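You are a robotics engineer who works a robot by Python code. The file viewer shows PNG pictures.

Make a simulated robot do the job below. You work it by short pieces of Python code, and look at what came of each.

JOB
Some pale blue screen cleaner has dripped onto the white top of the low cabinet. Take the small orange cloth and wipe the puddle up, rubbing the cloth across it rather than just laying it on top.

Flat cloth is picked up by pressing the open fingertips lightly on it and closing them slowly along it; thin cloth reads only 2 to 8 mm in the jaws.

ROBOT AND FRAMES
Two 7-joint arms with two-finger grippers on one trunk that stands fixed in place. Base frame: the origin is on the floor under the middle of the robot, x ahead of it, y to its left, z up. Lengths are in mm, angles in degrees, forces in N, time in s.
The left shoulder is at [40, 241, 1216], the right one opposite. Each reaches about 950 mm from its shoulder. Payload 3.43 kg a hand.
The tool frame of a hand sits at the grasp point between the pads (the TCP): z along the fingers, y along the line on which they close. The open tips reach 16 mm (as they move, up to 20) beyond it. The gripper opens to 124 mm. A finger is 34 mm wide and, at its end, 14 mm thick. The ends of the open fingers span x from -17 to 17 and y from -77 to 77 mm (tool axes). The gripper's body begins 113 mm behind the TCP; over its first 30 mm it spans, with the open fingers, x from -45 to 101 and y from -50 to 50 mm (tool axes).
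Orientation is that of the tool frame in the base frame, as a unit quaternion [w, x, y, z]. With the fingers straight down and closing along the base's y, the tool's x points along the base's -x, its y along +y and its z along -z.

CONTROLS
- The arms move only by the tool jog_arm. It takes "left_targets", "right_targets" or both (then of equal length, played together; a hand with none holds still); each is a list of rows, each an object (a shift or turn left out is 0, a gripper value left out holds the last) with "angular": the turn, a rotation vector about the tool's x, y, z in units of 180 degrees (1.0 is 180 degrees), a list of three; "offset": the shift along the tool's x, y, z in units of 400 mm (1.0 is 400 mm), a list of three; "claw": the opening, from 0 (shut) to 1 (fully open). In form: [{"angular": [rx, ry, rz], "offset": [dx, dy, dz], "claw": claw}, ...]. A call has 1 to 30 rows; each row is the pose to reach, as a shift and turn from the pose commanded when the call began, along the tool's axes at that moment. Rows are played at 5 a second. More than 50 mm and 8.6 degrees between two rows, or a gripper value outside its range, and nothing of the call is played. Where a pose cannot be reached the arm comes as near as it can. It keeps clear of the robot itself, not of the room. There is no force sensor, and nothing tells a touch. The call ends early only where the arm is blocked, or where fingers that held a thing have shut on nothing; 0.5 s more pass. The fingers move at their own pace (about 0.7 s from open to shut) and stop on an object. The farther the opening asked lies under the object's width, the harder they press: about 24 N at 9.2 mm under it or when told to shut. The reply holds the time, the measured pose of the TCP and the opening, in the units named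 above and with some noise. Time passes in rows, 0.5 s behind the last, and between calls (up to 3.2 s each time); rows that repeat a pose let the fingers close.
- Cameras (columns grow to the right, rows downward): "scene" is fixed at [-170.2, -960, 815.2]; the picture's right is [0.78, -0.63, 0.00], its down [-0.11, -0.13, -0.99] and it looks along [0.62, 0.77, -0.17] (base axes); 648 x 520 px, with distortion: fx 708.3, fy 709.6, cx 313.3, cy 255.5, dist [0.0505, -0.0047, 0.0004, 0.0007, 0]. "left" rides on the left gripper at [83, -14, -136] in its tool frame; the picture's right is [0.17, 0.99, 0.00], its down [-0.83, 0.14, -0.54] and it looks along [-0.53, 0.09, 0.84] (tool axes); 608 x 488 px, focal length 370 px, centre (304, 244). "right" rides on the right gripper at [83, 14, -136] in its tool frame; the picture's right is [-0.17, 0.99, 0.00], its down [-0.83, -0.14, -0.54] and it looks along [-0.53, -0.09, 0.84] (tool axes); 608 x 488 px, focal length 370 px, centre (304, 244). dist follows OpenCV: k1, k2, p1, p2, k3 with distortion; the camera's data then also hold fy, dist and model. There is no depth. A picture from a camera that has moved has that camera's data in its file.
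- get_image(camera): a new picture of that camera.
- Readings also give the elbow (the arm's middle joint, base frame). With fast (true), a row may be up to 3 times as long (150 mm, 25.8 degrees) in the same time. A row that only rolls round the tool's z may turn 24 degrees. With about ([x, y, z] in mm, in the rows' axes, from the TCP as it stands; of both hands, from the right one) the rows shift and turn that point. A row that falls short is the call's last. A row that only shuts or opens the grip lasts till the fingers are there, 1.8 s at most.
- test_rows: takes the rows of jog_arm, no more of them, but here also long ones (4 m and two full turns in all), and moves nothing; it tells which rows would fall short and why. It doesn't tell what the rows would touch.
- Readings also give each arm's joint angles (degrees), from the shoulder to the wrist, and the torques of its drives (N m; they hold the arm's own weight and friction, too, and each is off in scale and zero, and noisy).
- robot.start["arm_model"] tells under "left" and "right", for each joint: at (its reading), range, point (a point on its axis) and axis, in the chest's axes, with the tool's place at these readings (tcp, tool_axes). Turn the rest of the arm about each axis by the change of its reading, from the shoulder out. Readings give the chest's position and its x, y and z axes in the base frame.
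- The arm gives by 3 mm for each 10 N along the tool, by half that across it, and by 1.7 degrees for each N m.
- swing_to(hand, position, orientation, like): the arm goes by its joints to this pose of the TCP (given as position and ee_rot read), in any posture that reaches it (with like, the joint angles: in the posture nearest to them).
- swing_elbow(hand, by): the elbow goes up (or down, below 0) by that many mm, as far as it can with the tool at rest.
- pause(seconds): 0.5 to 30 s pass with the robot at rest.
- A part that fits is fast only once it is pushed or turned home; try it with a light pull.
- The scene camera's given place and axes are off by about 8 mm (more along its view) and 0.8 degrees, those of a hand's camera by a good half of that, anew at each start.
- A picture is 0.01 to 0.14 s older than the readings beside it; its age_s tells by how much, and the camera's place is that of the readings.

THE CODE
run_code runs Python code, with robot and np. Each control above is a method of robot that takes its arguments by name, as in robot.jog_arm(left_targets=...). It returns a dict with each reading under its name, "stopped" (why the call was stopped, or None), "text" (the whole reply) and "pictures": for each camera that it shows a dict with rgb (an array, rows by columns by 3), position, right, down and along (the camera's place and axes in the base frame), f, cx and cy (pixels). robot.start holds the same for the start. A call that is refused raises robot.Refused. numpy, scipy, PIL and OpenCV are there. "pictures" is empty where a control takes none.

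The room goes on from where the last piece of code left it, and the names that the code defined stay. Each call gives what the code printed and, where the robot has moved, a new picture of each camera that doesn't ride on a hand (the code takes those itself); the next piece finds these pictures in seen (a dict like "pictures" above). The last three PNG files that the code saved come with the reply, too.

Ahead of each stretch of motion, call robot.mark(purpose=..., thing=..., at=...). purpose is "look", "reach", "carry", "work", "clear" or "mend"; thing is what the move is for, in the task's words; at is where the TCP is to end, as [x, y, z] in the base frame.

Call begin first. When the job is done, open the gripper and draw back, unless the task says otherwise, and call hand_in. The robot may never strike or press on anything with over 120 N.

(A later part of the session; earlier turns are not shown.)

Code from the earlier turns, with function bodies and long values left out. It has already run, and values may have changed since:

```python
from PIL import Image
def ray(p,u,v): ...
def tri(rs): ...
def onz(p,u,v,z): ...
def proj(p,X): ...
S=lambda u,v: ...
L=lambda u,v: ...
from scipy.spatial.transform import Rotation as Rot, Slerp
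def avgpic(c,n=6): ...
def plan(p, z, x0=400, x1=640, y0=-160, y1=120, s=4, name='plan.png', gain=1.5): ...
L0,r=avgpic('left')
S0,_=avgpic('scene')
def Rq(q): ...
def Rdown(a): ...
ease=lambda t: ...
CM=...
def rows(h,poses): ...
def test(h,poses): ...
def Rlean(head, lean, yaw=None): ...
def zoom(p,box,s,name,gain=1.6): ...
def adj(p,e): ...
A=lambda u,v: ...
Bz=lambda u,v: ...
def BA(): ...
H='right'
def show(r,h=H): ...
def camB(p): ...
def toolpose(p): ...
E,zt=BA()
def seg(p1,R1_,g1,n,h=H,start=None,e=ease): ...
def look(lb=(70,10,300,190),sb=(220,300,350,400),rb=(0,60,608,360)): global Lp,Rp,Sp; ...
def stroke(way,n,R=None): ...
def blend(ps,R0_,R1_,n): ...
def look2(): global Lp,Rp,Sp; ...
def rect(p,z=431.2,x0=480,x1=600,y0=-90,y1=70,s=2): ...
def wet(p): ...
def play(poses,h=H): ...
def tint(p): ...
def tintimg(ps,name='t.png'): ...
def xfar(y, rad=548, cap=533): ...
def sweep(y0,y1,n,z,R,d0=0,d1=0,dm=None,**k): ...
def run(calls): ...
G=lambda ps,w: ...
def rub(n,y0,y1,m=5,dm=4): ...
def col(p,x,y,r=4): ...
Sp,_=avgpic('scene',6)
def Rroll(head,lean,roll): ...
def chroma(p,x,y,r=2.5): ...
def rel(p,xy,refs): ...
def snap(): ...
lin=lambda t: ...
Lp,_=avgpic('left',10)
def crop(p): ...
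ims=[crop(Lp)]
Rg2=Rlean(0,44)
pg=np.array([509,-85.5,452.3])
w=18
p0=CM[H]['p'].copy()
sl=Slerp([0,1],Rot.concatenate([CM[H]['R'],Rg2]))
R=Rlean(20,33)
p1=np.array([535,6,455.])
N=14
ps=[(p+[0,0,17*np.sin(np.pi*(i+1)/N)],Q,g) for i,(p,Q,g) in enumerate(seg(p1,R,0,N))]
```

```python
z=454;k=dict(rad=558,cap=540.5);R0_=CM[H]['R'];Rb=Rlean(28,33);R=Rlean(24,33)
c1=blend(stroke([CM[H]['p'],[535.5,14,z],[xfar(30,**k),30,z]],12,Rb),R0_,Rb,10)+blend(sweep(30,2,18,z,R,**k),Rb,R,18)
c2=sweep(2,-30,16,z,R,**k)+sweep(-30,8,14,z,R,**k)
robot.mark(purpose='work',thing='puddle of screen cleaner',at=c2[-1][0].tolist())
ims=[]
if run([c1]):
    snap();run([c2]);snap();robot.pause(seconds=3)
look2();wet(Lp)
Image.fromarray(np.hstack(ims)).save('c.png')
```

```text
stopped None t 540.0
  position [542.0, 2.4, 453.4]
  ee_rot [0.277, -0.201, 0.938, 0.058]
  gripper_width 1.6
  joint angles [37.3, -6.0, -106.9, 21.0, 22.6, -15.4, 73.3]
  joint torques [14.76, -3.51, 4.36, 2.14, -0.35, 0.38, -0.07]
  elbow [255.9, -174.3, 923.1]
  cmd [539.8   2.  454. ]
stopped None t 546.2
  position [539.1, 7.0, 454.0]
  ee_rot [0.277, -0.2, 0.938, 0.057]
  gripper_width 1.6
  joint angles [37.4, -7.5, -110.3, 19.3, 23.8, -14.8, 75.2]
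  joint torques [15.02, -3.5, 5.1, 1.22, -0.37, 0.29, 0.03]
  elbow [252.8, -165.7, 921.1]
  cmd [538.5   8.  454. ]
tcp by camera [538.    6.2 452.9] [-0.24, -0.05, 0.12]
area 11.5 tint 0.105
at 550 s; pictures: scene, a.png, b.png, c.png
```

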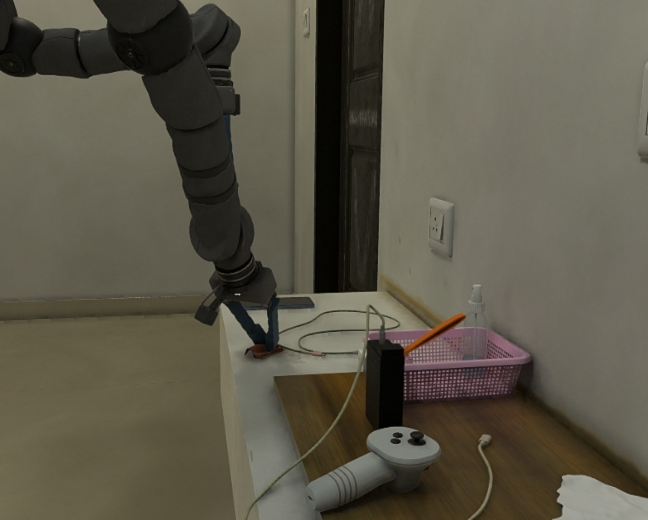

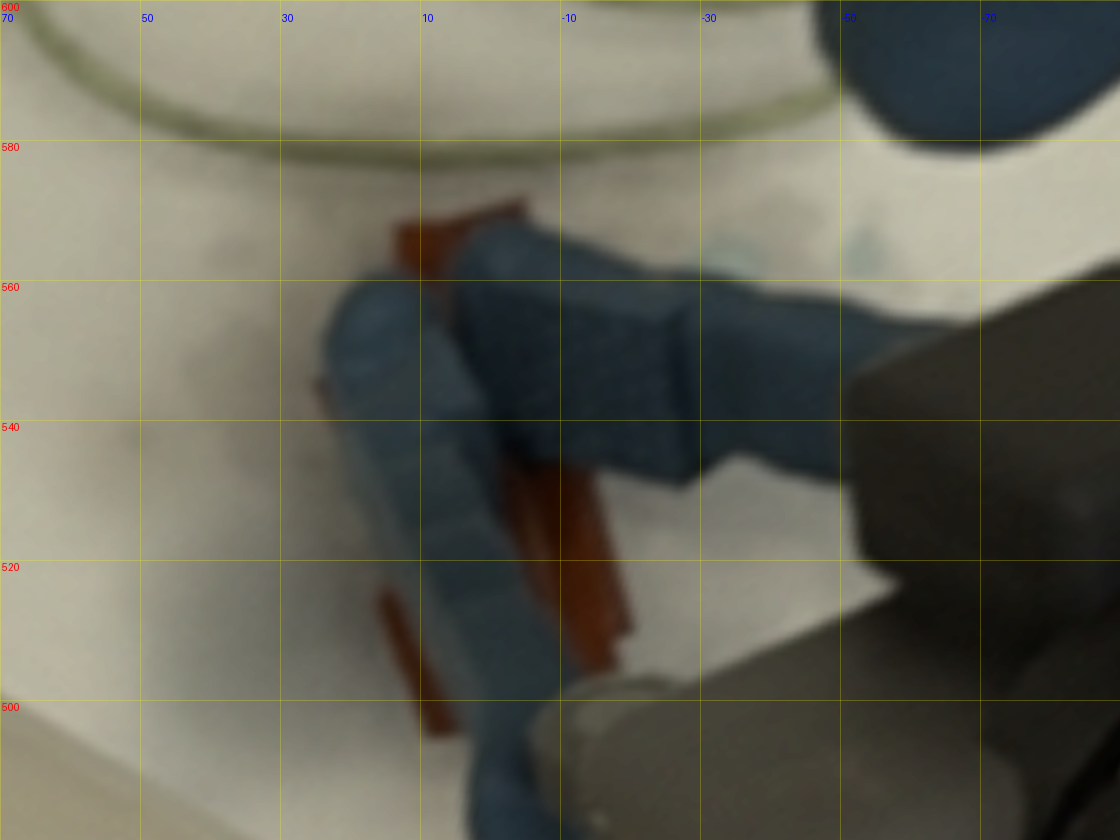

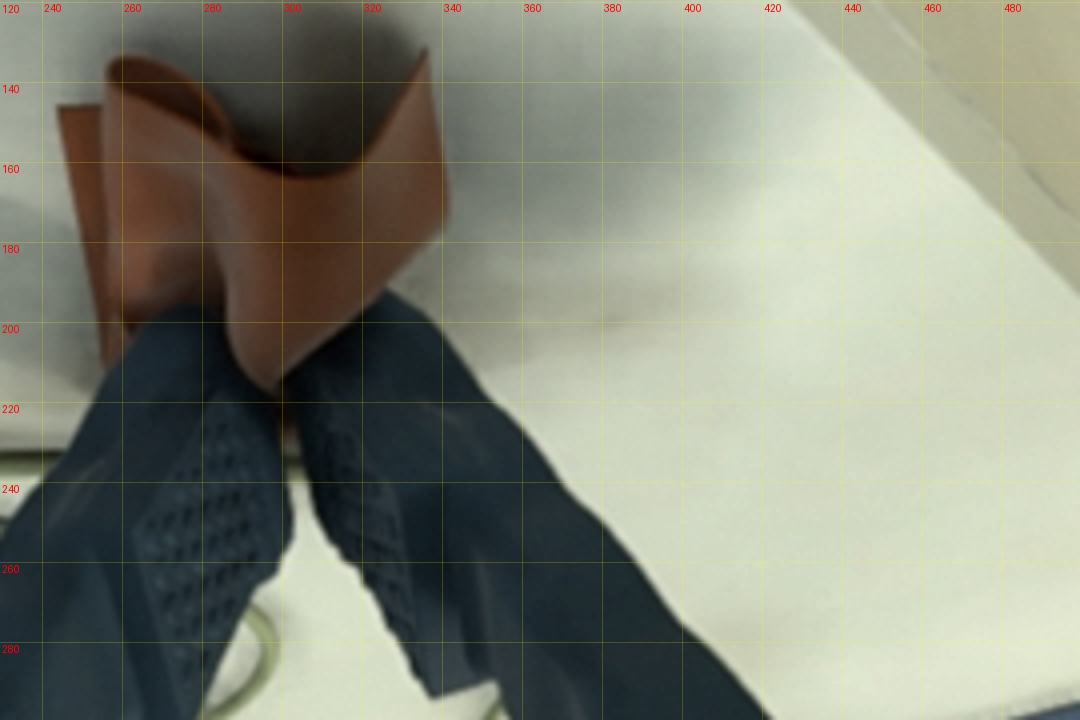

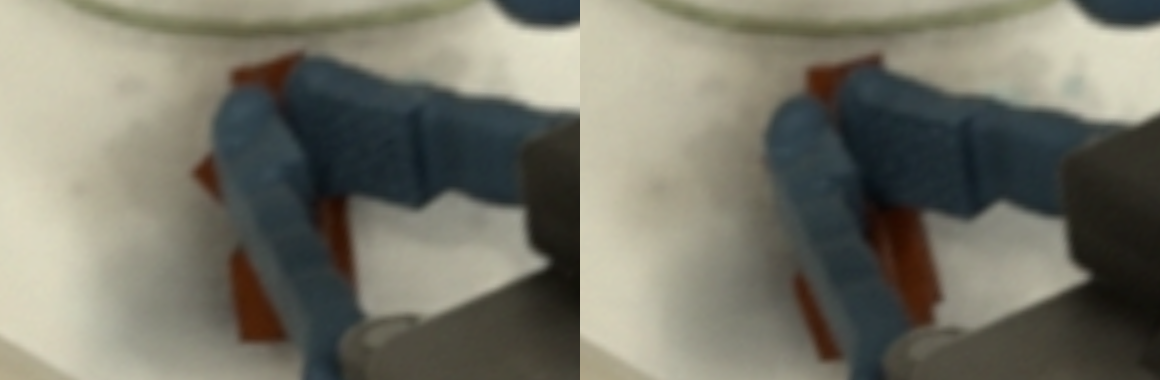

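```python
k=dict(rad=558,cap=544.5)
c1=sweep(8,-24,24,z,R,**k)
c2=sweep(-24,-46,24,z,R,**k)
robot.mark(purpose='work',thing='puddle of screen cleaner',at=c2[-1][0].tolist())
ims=[]
if run([c1]):
    robot.pause(seconds=4);snap();run([c2]);robot.pause(seconds=4);snap()
look2();wet(Lp)
Image.fromarray(np.hstack(ims)).save('c.png')
```

```text
stopped None t 555.4
  position [545.9, -24.4, 453.7]
  ee_rot [0.277, -0.2, 0.938, 0.057]
  gripper_width 1.6
  joint angles [38.5, -2.2, -108.1, 25.1, 21.4, -15.3, 75.6]
  joint torques [16.05, -2.11, 5.38, 2.29, -0.31, 0.33, -0.05]
  elbow [260.4, -199.4, 923.0]
  cmd [544.5 -24.  454. ]
stopped None t 565.0
  position [544.4, -44.5, 454.4]
  ee_rot [0.277, -0.201, 0.938, 0.058]
  gripper_width 1.6
  joint angles [38.6, 2.4, -105.5, 31.2, 18.0, -17.1, 77.2]
  joint torques [16.3, -0.5, 5.48, 3.08, -0.2, 0.21, -0.04]
  elbow [261.5, -226.3, 920.9]
  cmd [544.5 -46.  454. ]
tcp by camera [545.6 -44.5 452.8] [-0.15, 0.05, 0.18]
area 4.75 tint 0.081
at 570 s; pictures: scene, a.png, b.png, c.png
```

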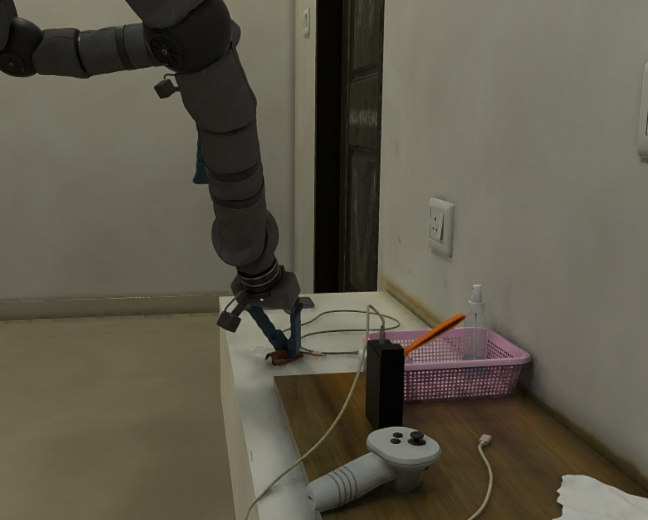

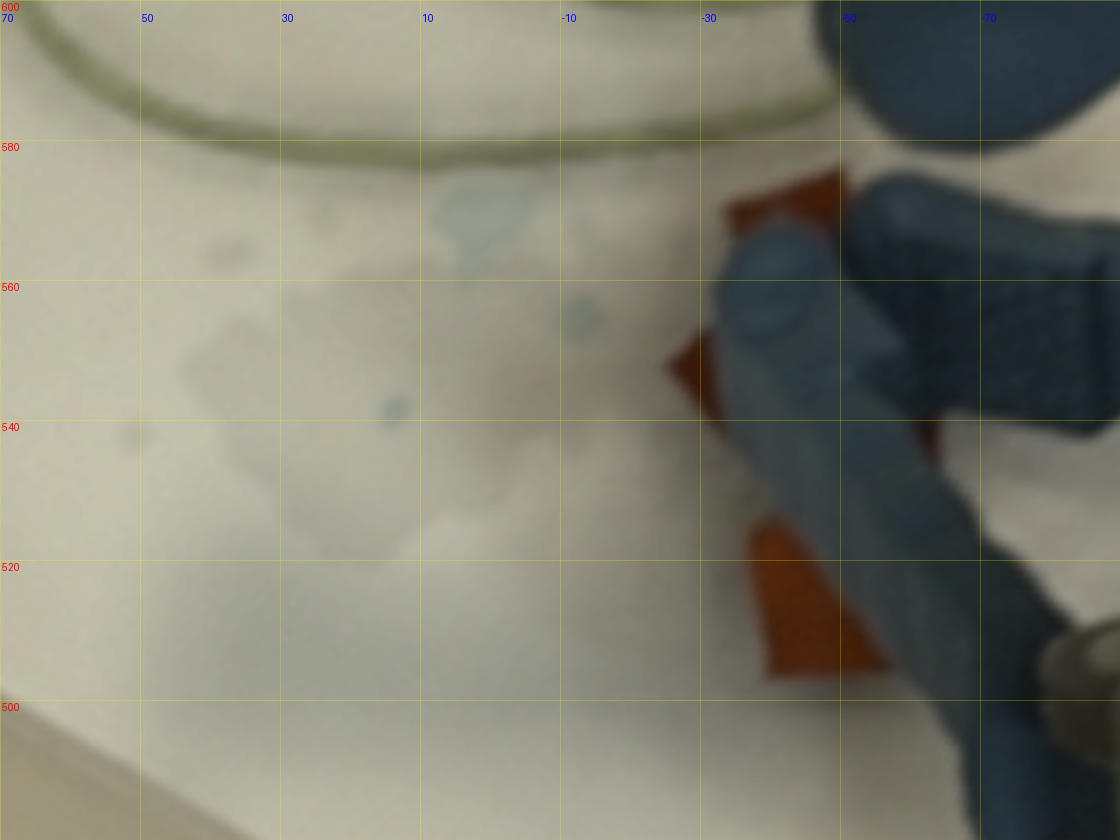

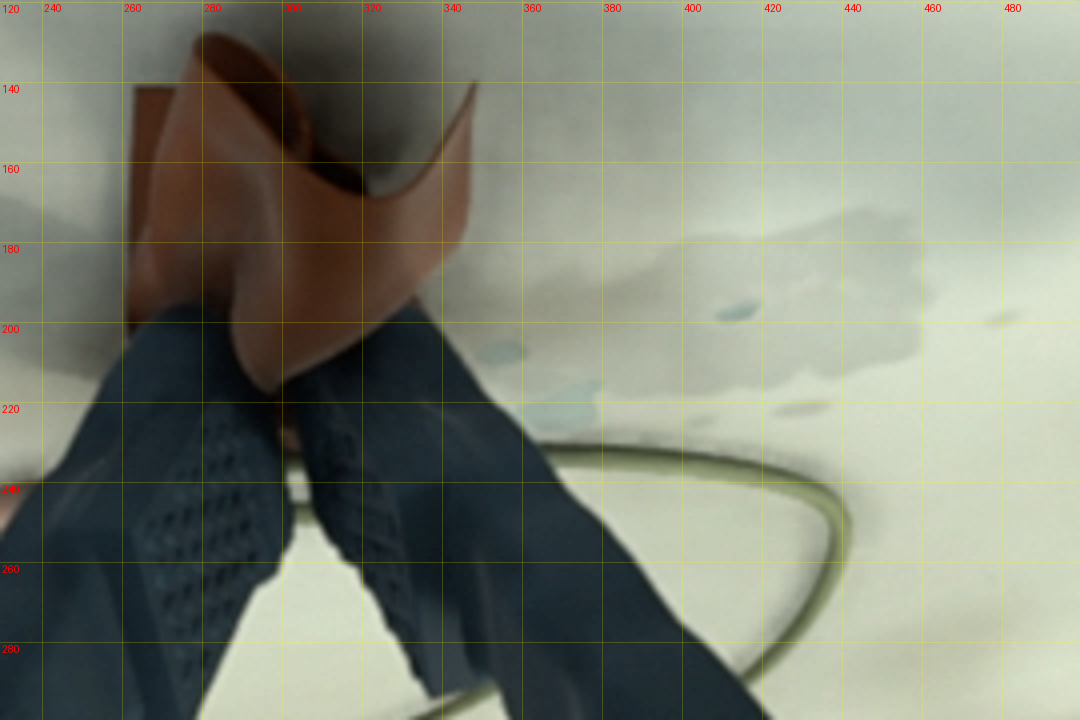

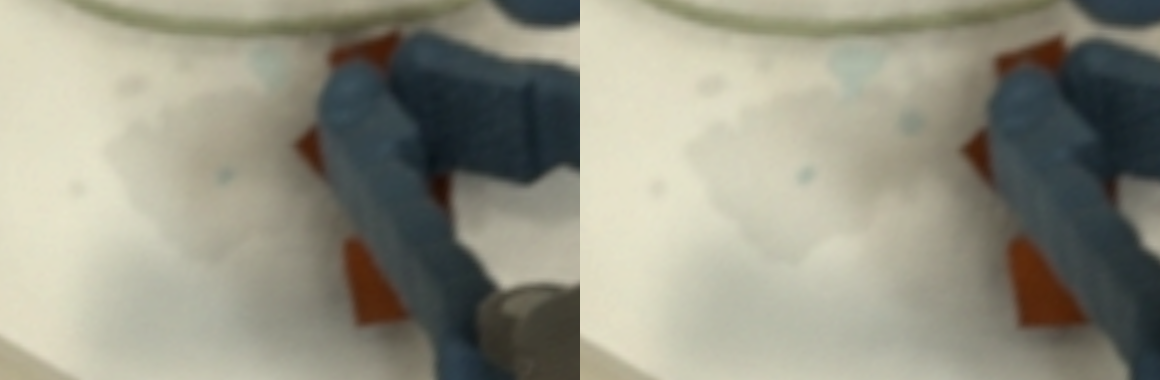

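```python
k=dict(rad=559,cap=543.5);z=453.6
c1=sweep(-46,16,30,z,R,**k)
c2=sweep(16,-8,16,z,R,**k)+sweep(-8,7,14,z,R,**k)
robot.mark(purpose='work',thing='puddle of screen cleaner',at=c2[-1][0].tolist())
ims=[]
if run([c1,c2]):
    robot.pause(seconds=8);snap()
    p1=np.array([510,-82,455.]);N=14;Re=Rlean(0,38)
    ps=[(p+[0,0,20*np.sin(np.pi*(i+1)/N)],Q,g) for i,(p,Q,g) in enumerate(seg(p1,Re,0,N))]
    robot.mark(purpose='carry',thing='small orange cloth',at=p1.tolist())
    run([ps])
Lp,_=avgpic('left',10);Rp,_=avgpic('right',4);wet(Lp)
plan(adj(Lp,E[1]),431.2,x0=450,x1=610,y0=-140,y1=70,s=5,name='a.png')
zoom(Rp,(160,90,608,300),3,'b.png');tintimg([L0,Lp])
```

```text
stopped None t 576.8
  position [537.1, 15.2, 453.2]
  ee_rot [0.277, -0.201, 0.938, 0.058]
  gripper_width 1.6
  joint angles [36.4, -9.9, -108.1, 15.0, 26.1, -13.2, 69.6]
  joint torques [14.6, -4.78, 3.69, 1.19, -0.21, 0.4, -0.04]
  elbow [243.0, -145.7, 921.6]
  cmd [536.4  16.  453.6]
stopped None t 583.5
  position [541.6, 6.2, 452.7]
  ee_rot [0.278, -0.201, 0.937, 0.058]
  gripper_width 1.6
  joint angles [36.1, -10.6, -108.2, 12.0, 30.7, -10.7, 63.7]
  joint torques [15.04, -3.66, 3.56, 1.69, -0.14, 0.32, -0.11]
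  elbow [241.0, -146.9, 922.0]
  cmd [540.5   7.  453.6]
stopped None t 595.2
  position [510.2, -82.3, 456.5]
  ee_rot [0.326, 0.001, 0.945, 0.001]
  gripper_width 1.6
  joint angles [29.1, 7.7, -89.2, 45.0, -3.0, -44.2, 112.2]
  joint torques [11.88, -1.44, 6.28, 4.66, -0.43, -0.15, -0.07]
  elbow [220.3, -259.3, 894.9]
  cmd [510. -82. 455.]
area 137.0 tint 0.087
at 595 s; pictures: scene, a.png, b.png, t.png
```

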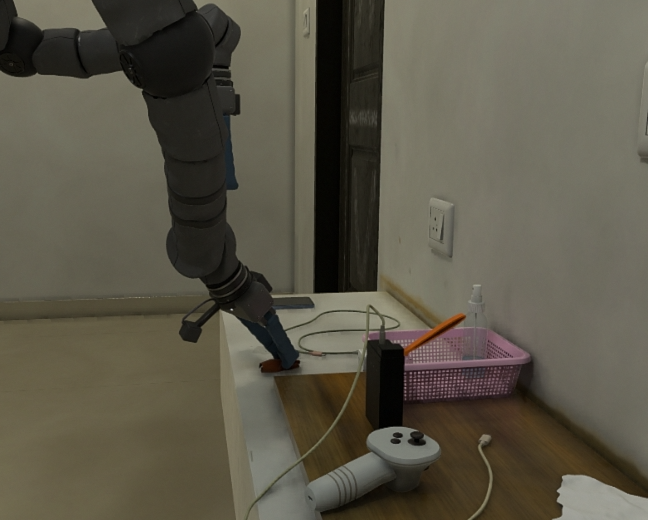

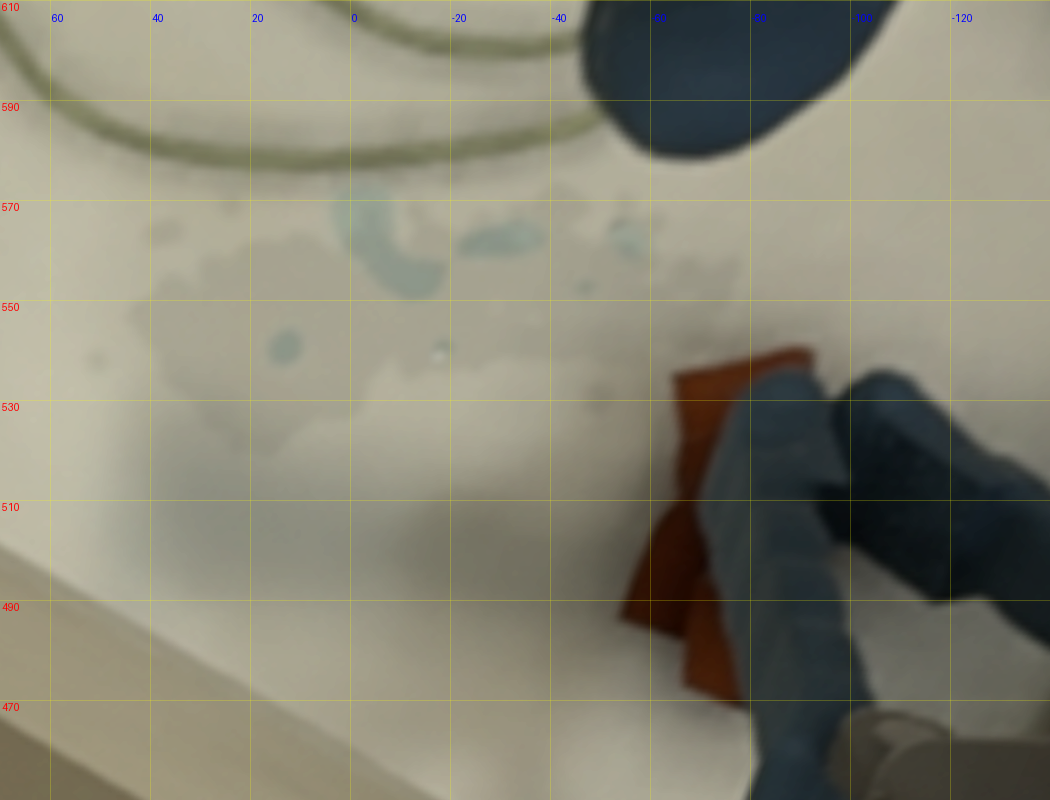

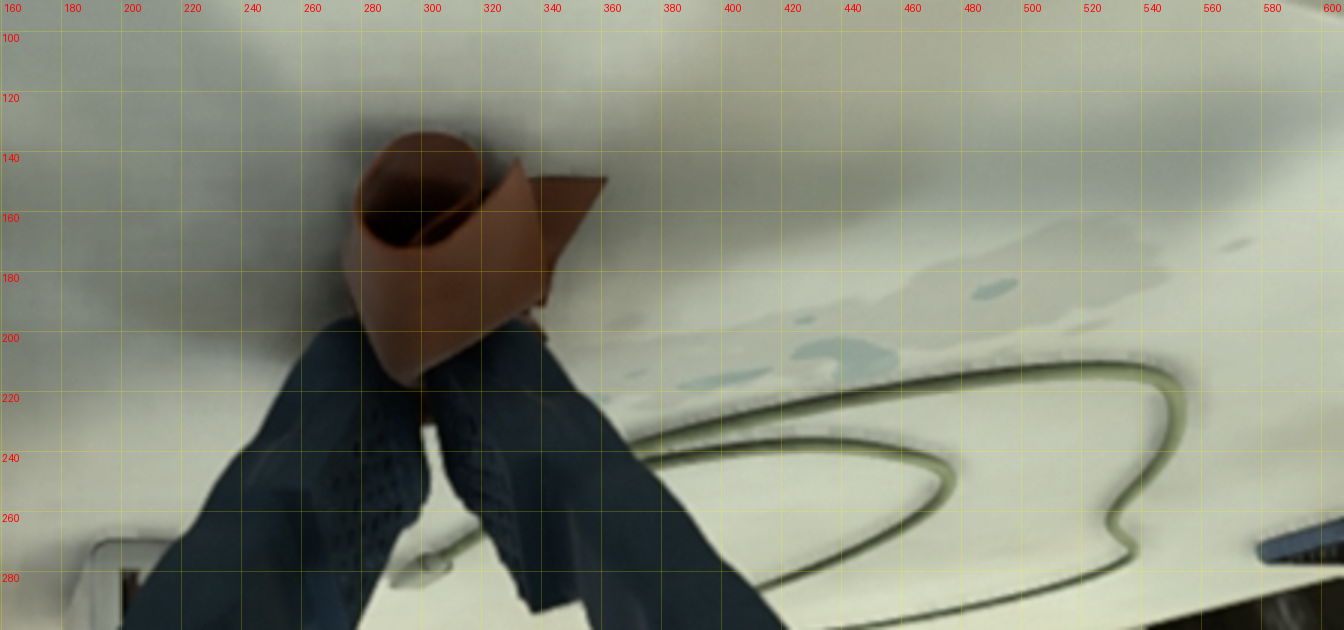

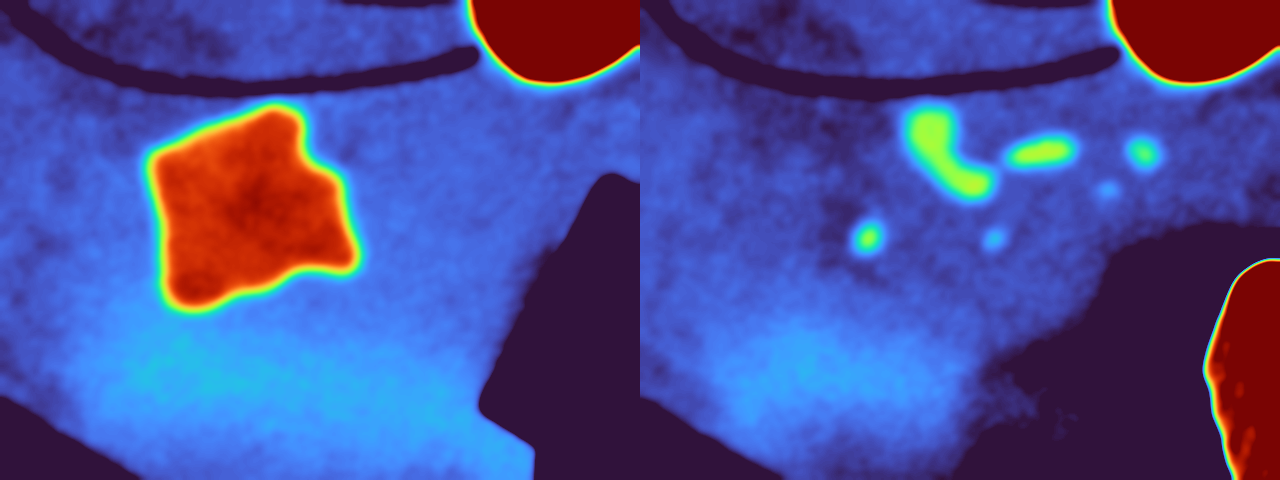

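```python
p1=CM[H]['p'].copy();R0_=CM[H]['R'];p2=np.array([470,-135,660.])
robot.mark(purpose='clear',thing='small orange cloth',at=p2.tolist())
ps=[(p1+[0,0,1],R0_,24/124),(p1+[0,0,2],R0_,30/124),(p1+[0,0,4],R0_,34/124)]
sl=Slerp([0,1],Rot.concatenate([R0_,Rlean(0,12)]));N=12;q=p1+[0,0,4]
for i in range(1,N+1):
    t=ease(i/N);c=q+[0,0,120]
    ps.append(((1-t)**2*q+2*t*(1-t)*c+t*t*p2,sl(t),(34+90*np.clip((i-3)/6,0,1))/124))
run([ps])
Lp,_=avgpic('left',8);Sp,_=avgpic('scene',4);wet(Lp)
Image.fromarray(np.clip(np.hstack([L0['rgb'],Lp['rgb']])*1.5,0,255).astype(np.uint8)).save('a.png')
Image.fromarray(np.clip(np.hstack([S0['rgb'][260:,200:],Sp['rgb'][260:,200:]])*1.3,0,255).astype(np.uint8)).resize((1792,520),Image.BICUBIC).save('b.png')
plan(adj(Lp,E[1]),431.2,x0=450,x1=610,y0=-140,y1=70,s=5,name='c.png')
```

```text
stopped None t 598.8
  position [469.3, -134.8, 660.8]
  ee_rot [0.104, 0.0, 0.995, -0.001]
  gripper_width 123.5
  joint angles [42.6, 33.6, -79.8, 98.5, 63.4, -88.6, 93.9]
  joint torques [14.99, 2.39, 11.56, 5.98, -0.35, 0.2, 0.1]
  elbow [261.5, -417.8, 982.6]
  cmd [ 470. -135.  660.]
area 185.75 tint 0.094
at 599 s; pictures: scene, a.png, b.png, c.png
```

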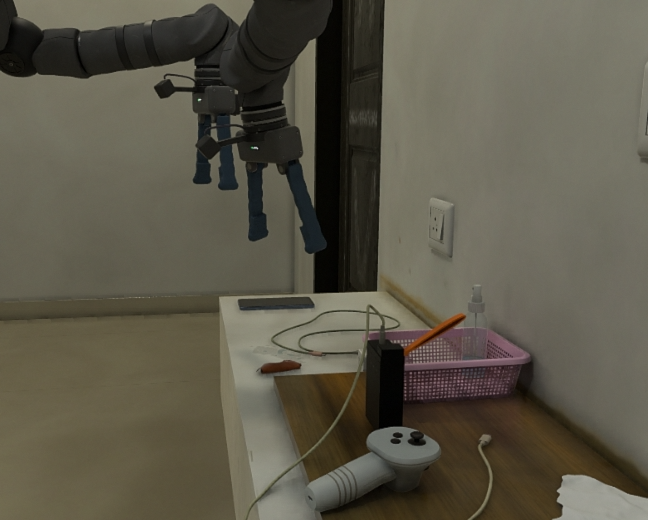

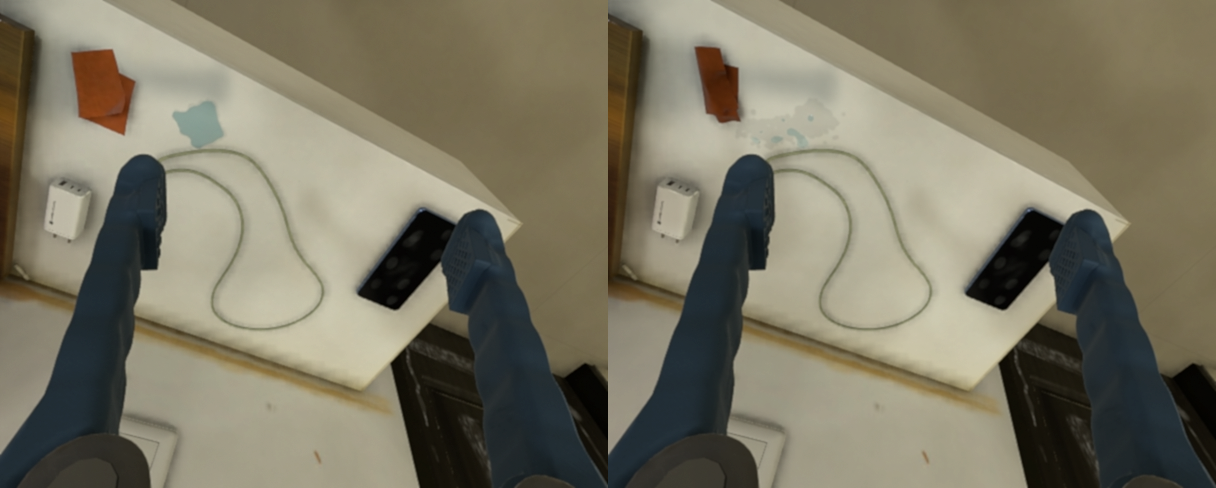

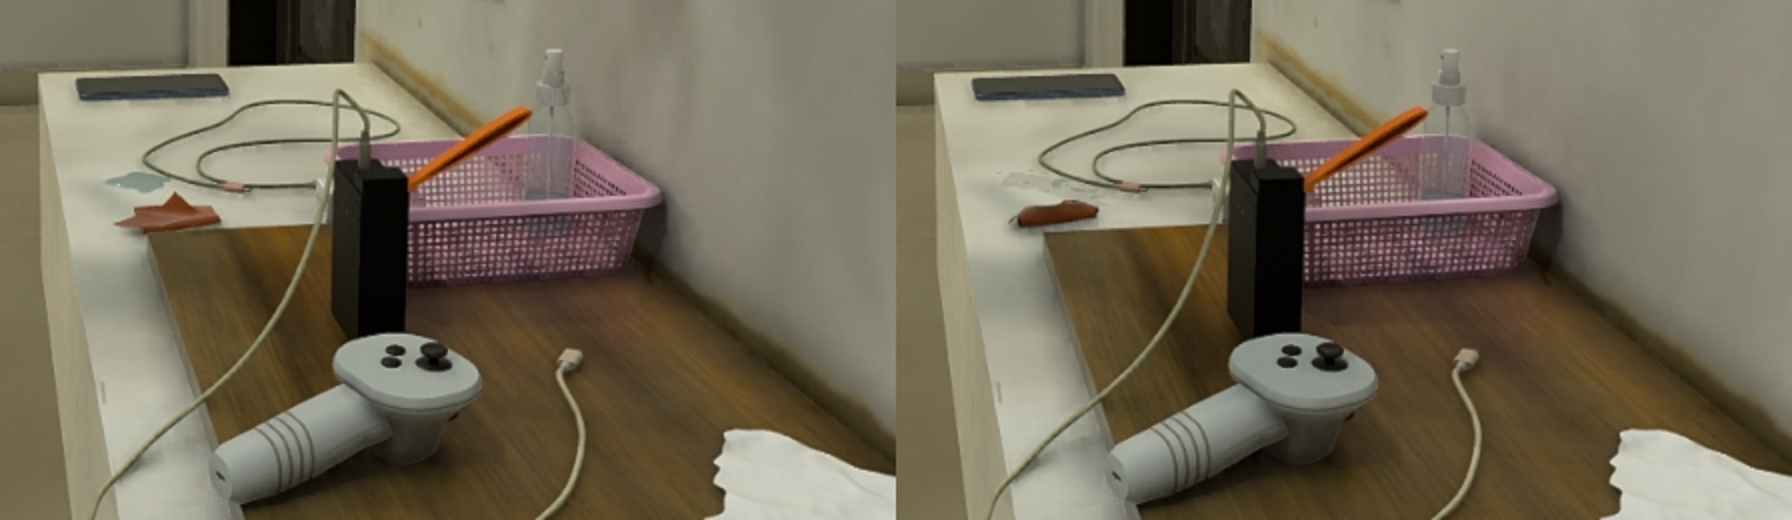

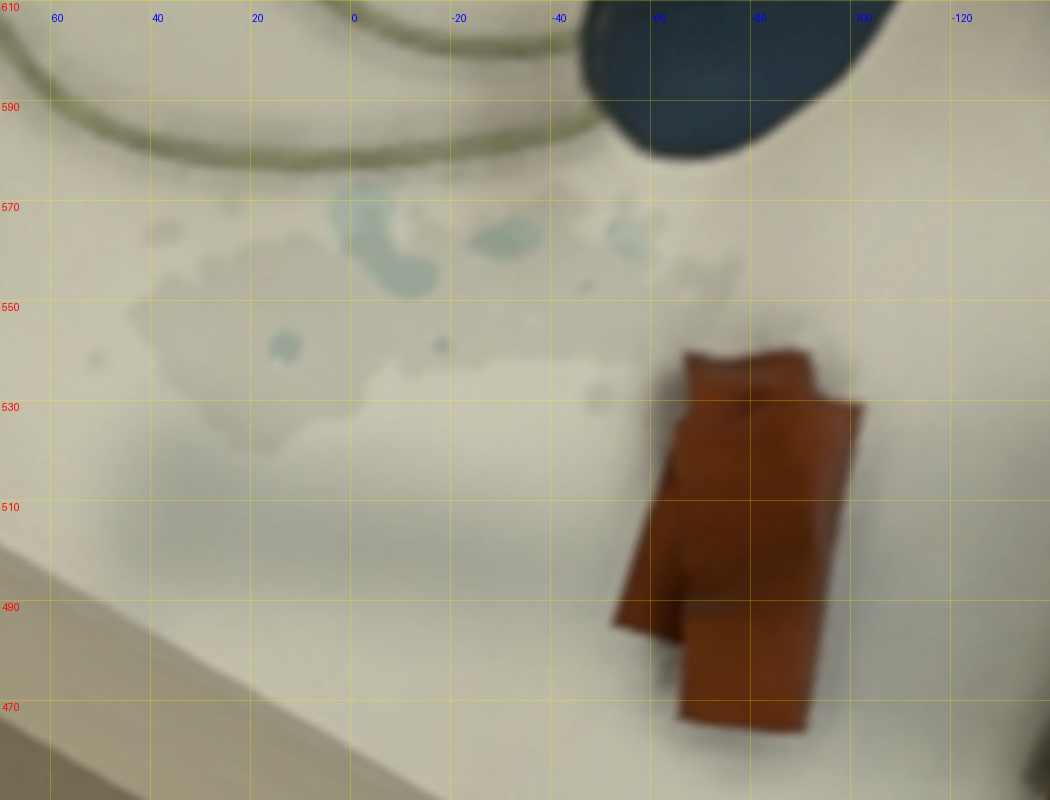

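Request:
hand_in()

```text
Handed in.
```

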